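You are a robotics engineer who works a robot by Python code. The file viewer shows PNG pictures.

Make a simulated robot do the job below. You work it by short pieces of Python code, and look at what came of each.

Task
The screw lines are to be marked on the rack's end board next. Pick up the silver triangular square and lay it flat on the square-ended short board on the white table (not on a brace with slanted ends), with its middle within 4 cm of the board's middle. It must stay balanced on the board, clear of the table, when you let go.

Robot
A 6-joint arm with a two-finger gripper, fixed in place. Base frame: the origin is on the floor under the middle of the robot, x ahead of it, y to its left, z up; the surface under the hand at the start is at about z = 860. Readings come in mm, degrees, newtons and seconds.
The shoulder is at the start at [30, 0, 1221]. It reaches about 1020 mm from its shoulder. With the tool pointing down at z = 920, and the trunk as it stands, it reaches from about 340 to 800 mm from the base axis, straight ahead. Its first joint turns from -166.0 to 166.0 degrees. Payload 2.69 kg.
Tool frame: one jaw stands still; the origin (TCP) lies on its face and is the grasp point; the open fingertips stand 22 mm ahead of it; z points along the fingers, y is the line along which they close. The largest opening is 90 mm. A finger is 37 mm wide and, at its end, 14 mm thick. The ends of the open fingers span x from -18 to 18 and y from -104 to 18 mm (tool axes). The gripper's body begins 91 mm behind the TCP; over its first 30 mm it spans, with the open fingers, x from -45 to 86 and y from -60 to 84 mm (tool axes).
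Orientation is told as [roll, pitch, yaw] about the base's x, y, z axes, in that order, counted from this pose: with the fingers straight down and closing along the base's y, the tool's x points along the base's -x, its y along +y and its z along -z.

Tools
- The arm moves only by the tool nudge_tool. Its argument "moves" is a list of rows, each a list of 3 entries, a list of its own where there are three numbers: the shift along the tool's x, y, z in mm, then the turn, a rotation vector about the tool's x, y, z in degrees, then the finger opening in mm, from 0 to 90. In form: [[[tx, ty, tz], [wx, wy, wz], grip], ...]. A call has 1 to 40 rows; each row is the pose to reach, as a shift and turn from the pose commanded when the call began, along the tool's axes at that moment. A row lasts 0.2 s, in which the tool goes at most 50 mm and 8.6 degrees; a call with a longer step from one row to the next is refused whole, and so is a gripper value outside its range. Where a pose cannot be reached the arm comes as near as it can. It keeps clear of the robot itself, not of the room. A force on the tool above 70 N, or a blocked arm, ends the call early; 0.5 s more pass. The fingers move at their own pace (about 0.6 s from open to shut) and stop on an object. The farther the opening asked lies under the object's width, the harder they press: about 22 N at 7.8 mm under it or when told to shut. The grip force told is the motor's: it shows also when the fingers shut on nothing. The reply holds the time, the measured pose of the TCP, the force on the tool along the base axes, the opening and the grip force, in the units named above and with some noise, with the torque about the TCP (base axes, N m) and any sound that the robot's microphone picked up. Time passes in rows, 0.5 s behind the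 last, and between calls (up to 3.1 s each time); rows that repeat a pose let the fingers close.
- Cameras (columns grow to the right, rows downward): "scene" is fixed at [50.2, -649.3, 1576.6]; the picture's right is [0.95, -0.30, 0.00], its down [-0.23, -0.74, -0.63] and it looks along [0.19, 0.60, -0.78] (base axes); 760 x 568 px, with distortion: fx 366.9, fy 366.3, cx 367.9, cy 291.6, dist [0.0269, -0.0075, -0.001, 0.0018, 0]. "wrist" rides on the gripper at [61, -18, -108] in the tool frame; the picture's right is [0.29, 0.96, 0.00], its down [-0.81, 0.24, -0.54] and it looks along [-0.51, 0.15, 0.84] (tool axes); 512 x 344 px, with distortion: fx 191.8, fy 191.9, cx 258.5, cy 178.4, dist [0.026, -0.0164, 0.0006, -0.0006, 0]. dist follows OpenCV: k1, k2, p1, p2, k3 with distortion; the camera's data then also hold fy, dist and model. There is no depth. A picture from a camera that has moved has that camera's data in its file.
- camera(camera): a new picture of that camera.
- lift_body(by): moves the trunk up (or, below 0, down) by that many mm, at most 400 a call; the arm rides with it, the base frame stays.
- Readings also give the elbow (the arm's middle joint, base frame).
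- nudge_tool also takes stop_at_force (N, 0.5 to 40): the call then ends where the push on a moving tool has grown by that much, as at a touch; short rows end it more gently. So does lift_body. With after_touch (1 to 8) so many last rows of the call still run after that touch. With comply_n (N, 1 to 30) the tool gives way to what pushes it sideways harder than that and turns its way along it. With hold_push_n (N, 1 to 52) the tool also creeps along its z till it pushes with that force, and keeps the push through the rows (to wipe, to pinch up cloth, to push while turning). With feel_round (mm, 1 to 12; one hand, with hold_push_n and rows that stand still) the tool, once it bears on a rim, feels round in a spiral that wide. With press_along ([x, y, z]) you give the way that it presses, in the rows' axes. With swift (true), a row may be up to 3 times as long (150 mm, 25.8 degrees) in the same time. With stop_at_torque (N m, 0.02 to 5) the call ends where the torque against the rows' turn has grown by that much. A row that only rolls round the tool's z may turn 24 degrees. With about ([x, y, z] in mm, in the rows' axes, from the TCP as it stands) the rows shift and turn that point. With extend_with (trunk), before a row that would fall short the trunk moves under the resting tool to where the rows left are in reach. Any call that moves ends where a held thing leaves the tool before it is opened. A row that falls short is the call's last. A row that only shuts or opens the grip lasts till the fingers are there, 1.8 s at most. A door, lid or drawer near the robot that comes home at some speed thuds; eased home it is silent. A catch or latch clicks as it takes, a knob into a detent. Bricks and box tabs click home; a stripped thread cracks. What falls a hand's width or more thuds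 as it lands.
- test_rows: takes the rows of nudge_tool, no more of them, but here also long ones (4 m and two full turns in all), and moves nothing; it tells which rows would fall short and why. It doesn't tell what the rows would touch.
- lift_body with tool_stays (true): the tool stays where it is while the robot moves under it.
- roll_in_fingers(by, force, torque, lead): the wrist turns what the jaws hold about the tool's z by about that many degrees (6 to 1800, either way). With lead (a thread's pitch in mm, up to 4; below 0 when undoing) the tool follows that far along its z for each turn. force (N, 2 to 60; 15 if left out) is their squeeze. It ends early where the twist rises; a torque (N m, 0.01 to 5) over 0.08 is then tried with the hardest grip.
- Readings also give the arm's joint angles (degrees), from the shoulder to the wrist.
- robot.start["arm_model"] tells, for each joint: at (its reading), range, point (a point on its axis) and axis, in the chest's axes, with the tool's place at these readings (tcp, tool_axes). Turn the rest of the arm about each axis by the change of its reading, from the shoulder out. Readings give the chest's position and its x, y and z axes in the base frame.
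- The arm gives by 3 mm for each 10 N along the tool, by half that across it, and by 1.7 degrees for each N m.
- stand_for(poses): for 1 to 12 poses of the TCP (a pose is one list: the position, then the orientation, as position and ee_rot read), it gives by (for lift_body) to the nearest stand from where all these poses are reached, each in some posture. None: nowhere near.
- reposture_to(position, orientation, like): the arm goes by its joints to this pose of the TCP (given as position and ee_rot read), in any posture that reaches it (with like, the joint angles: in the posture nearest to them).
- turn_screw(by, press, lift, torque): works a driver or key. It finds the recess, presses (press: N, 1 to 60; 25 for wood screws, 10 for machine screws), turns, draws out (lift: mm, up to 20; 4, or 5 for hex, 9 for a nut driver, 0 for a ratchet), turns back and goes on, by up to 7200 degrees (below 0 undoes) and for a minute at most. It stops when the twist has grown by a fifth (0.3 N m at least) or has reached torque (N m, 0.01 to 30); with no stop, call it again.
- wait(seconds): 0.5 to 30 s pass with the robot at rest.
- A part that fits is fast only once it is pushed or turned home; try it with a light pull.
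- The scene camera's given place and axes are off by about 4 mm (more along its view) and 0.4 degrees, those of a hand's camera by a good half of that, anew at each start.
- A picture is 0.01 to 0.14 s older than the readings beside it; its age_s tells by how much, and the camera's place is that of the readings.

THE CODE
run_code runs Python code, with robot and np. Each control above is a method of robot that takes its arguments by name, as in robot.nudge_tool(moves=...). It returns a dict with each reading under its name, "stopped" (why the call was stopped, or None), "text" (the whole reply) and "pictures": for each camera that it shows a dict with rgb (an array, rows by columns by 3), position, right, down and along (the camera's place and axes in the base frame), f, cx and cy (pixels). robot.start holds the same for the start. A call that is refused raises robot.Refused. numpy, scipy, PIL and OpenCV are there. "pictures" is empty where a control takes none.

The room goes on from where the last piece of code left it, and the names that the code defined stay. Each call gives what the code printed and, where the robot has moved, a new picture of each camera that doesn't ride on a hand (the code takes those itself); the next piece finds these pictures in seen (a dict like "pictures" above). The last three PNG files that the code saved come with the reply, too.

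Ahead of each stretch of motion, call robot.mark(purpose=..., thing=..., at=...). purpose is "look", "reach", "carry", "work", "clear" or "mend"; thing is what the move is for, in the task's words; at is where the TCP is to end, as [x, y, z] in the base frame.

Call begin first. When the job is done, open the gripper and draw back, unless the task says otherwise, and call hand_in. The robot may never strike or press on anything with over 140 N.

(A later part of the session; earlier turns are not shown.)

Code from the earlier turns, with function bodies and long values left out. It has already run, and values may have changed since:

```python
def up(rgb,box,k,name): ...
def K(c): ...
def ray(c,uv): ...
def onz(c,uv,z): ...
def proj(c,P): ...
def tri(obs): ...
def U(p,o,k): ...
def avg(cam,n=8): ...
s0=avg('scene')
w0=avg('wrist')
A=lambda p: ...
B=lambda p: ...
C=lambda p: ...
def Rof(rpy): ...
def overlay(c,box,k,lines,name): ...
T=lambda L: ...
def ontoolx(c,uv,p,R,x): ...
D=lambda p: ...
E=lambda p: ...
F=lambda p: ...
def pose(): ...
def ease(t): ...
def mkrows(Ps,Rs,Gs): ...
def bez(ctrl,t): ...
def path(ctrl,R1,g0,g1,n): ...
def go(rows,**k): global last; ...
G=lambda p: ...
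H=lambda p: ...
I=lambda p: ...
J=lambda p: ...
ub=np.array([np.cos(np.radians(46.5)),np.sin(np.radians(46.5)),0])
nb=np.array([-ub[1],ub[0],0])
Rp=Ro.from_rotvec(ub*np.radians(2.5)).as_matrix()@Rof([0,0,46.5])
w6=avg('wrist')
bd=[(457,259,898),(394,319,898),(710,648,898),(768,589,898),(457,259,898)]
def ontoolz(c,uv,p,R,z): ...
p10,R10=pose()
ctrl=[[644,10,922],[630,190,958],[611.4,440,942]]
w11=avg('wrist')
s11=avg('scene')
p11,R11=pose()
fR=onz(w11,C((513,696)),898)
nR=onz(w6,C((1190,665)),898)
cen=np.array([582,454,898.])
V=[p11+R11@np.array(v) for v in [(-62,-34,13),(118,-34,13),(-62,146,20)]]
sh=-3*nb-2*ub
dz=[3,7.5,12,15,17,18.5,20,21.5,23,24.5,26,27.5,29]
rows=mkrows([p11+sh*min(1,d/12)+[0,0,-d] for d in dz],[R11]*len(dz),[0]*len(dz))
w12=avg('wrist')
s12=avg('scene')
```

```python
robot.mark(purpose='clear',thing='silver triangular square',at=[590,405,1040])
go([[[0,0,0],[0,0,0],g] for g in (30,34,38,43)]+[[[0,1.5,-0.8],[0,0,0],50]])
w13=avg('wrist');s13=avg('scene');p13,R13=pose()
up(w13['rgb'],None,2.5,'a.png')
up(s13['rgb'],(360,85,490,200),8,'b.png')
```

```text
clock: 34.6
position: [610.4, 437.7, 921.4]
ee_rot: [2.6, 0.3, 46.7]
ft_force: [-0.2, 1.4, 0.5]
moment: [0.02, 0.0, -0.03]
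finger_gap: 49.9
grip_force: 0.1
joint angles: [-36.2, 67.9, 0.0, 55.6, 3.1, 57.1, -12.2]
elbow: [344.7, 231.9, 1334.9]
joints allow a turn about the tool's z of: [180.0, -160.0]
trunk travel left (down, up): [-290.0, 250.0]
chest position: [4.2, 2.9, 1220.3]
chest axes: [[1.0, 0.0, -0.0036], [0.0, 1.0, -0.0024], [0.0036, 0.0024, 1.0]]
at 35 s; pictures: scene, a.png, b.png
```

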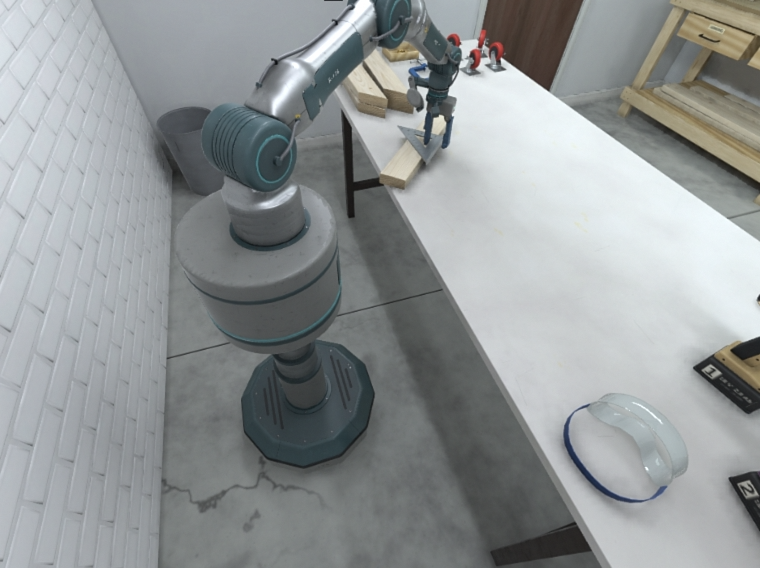

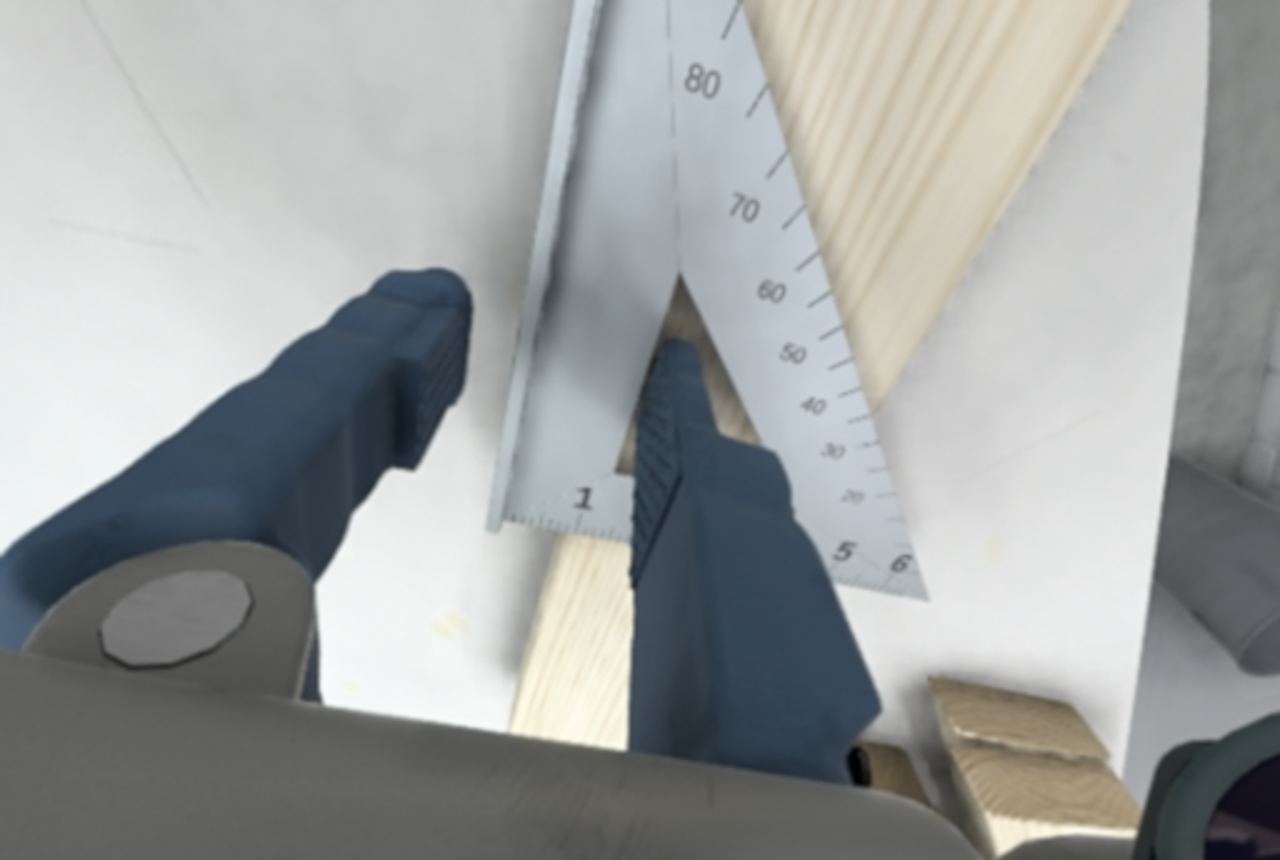

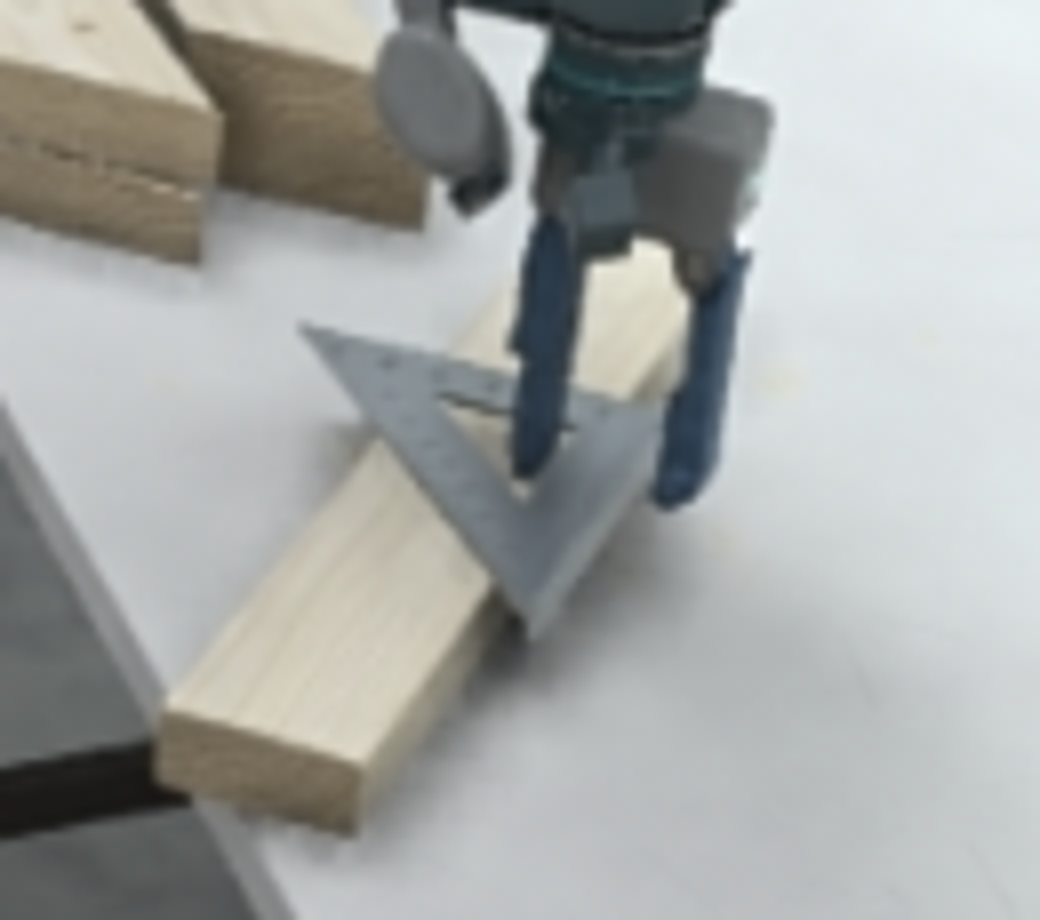

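```python
end=[590,405,1060]
robot.mark(purpose='clear',thing='silver triangular square',at=end)
rows=path([p13+[0,0,55],p13+[0,0,100],end],R13,50,70,10)
print(robot.test_rows(moves=rows)['text'])
go(rows)
w14=avg('wrist');s14=avg('scene');p14,R14=pose()
up(w14['rgb'],None,2.5,'a.png')
up(s14['rgb'],(360,85,490,200),8,'b.png')
```

```text
every row is in reach
clock: 37.0
position: [588.6, 403.6, 1060.0]
ee_rot: [2.6, 0.1, 46.6]
ft_force: [-0.4, -0.5, 0.6]
moment: [-0.04, 0.02, -0.01]
finger_gap: 69.5
grip_force: 0.0
joint angles: [-35.1, 50.9, 0.0, 67.8, 2.9, 61.7, -12.9]
elbow: [305.4, 196.3, 1447.3]
joints allow a turn about the tool's z of: [180.0, -160.0]
trunk travel left (down, up): [-290.0, 250.0]
chest position: [3.9, 2.5, 1220.3]
chest axes: [[1.0, 0.0, -0.0034], [0.0, 1.0, -0.0021], [0.0034, 0.0021, 1.0]]
at 37 s; pictures: scene, a.png, b.png
```

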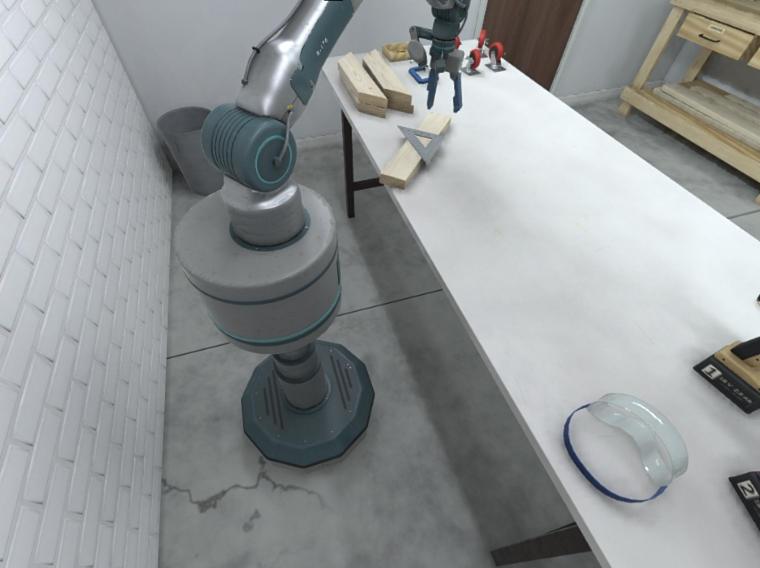

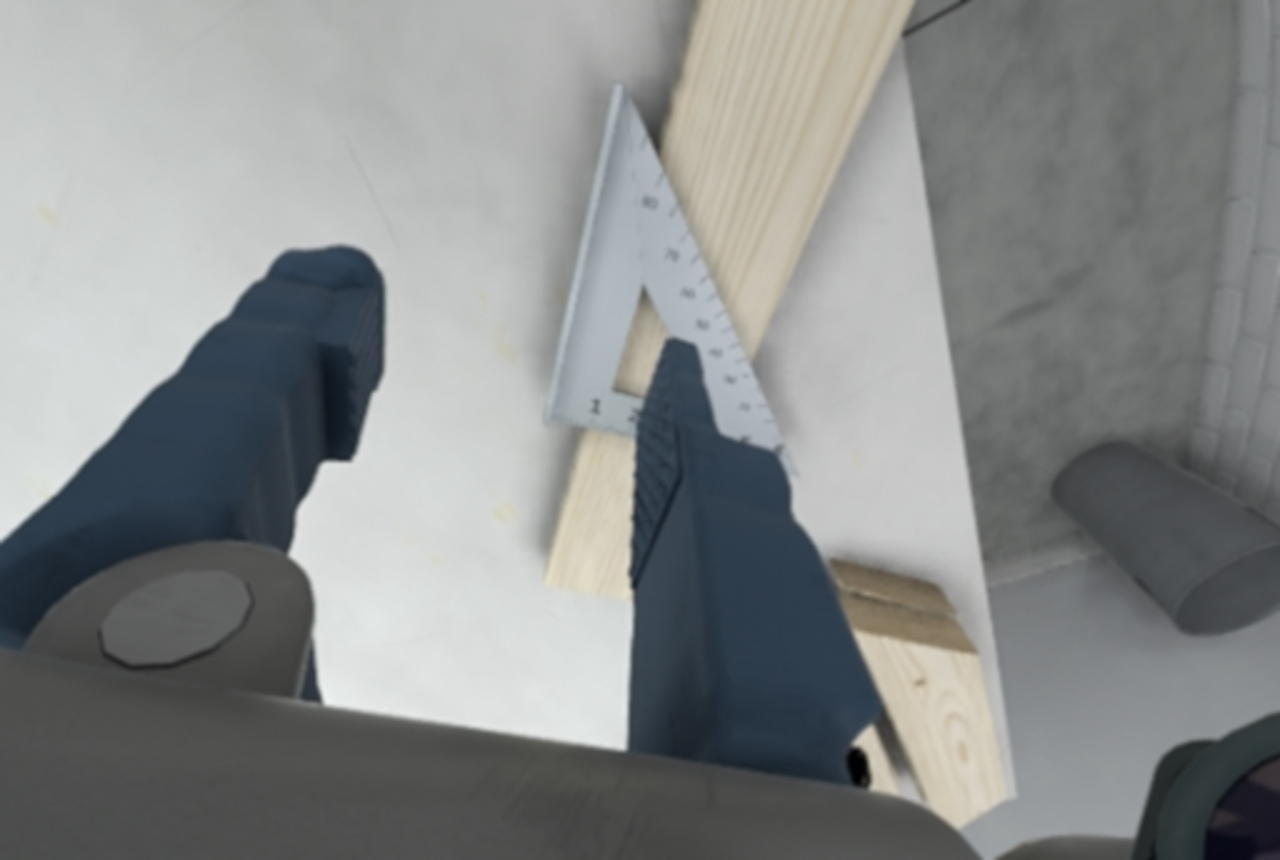

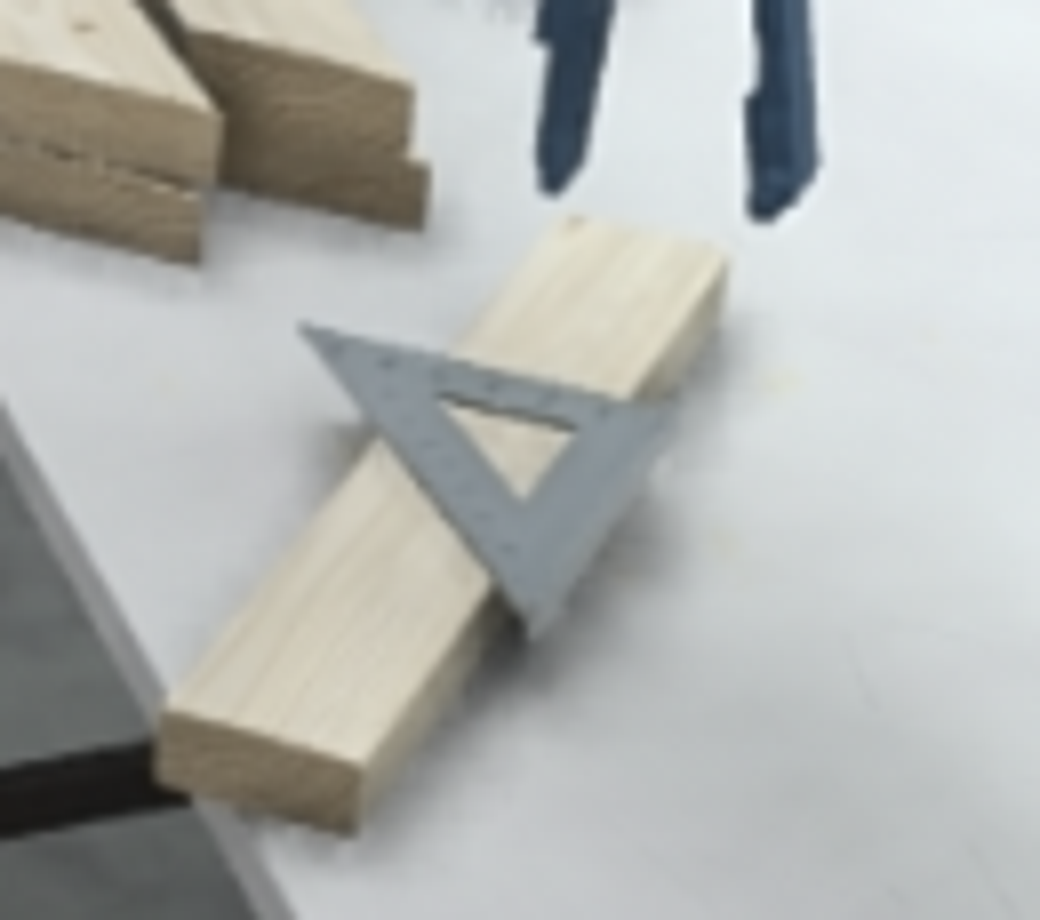

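```python
Bc=np.mean([onz(s14,G(q),898) for q in [(364,767),(160,712),(568,210),(730,254)]],0)
Vs=[onz(s14,G(q),902) for q in [(682,408),(530,625),(296,322)]]
print('scene',Bc,[np.linalg.norm((P-Bc)[:2]).round(1) for P in (np.mean(Vs,0),(Vs[1]+Vs[2])/2)])
fR=onz(w14,C((546,584)),898);Bw=(fR+nR)/2+42.5*nb
Vw=[onz(w14,C((546,422)),909),onz(w14,C((617,84)),909),onz(w14,C((801,479)),902)]
print('wrist',fR,Bw,[np.linalg.norm((P-Bw)[:2]).round(1) for P in (np.mean(Vw,0),(Vw[1]+Vw[2])/2,(np.min(Vw,0)+np.max(Vw,0))/2)],np.linalg.norm(Vw[0]-Vw[1]),np.linalg.norm(Vw[0]-Vw[2]))
print('tip',tri([(w13,C((930,602))),(w14,C((801,479)))]),'fence top',tri([(w13,C((487,532))),(w14,C((543,422)))]))
```

```text
scene [586.  459.4 898. ] [np.float64(12.6), np.float64(32.1)]
wrist [763.1 585.5 898. ] [579.4 451.2 898. ] [np.float64(14.8), np.float64(26.6), np.float64(32.7)] 172.10352368158073 178.8618152424119
tip (array([548. , 584.9, 895.9]), [np.float64(0.14), np.float64(0.1)]) fence top (array([677.3, 453.2, 909.2]), [np.float64(0.01), np.float64(0.03)])
at 37 s; pictures: none, as the robot has not moved
```

Request:
hand_in()

```text
Handed in.
```

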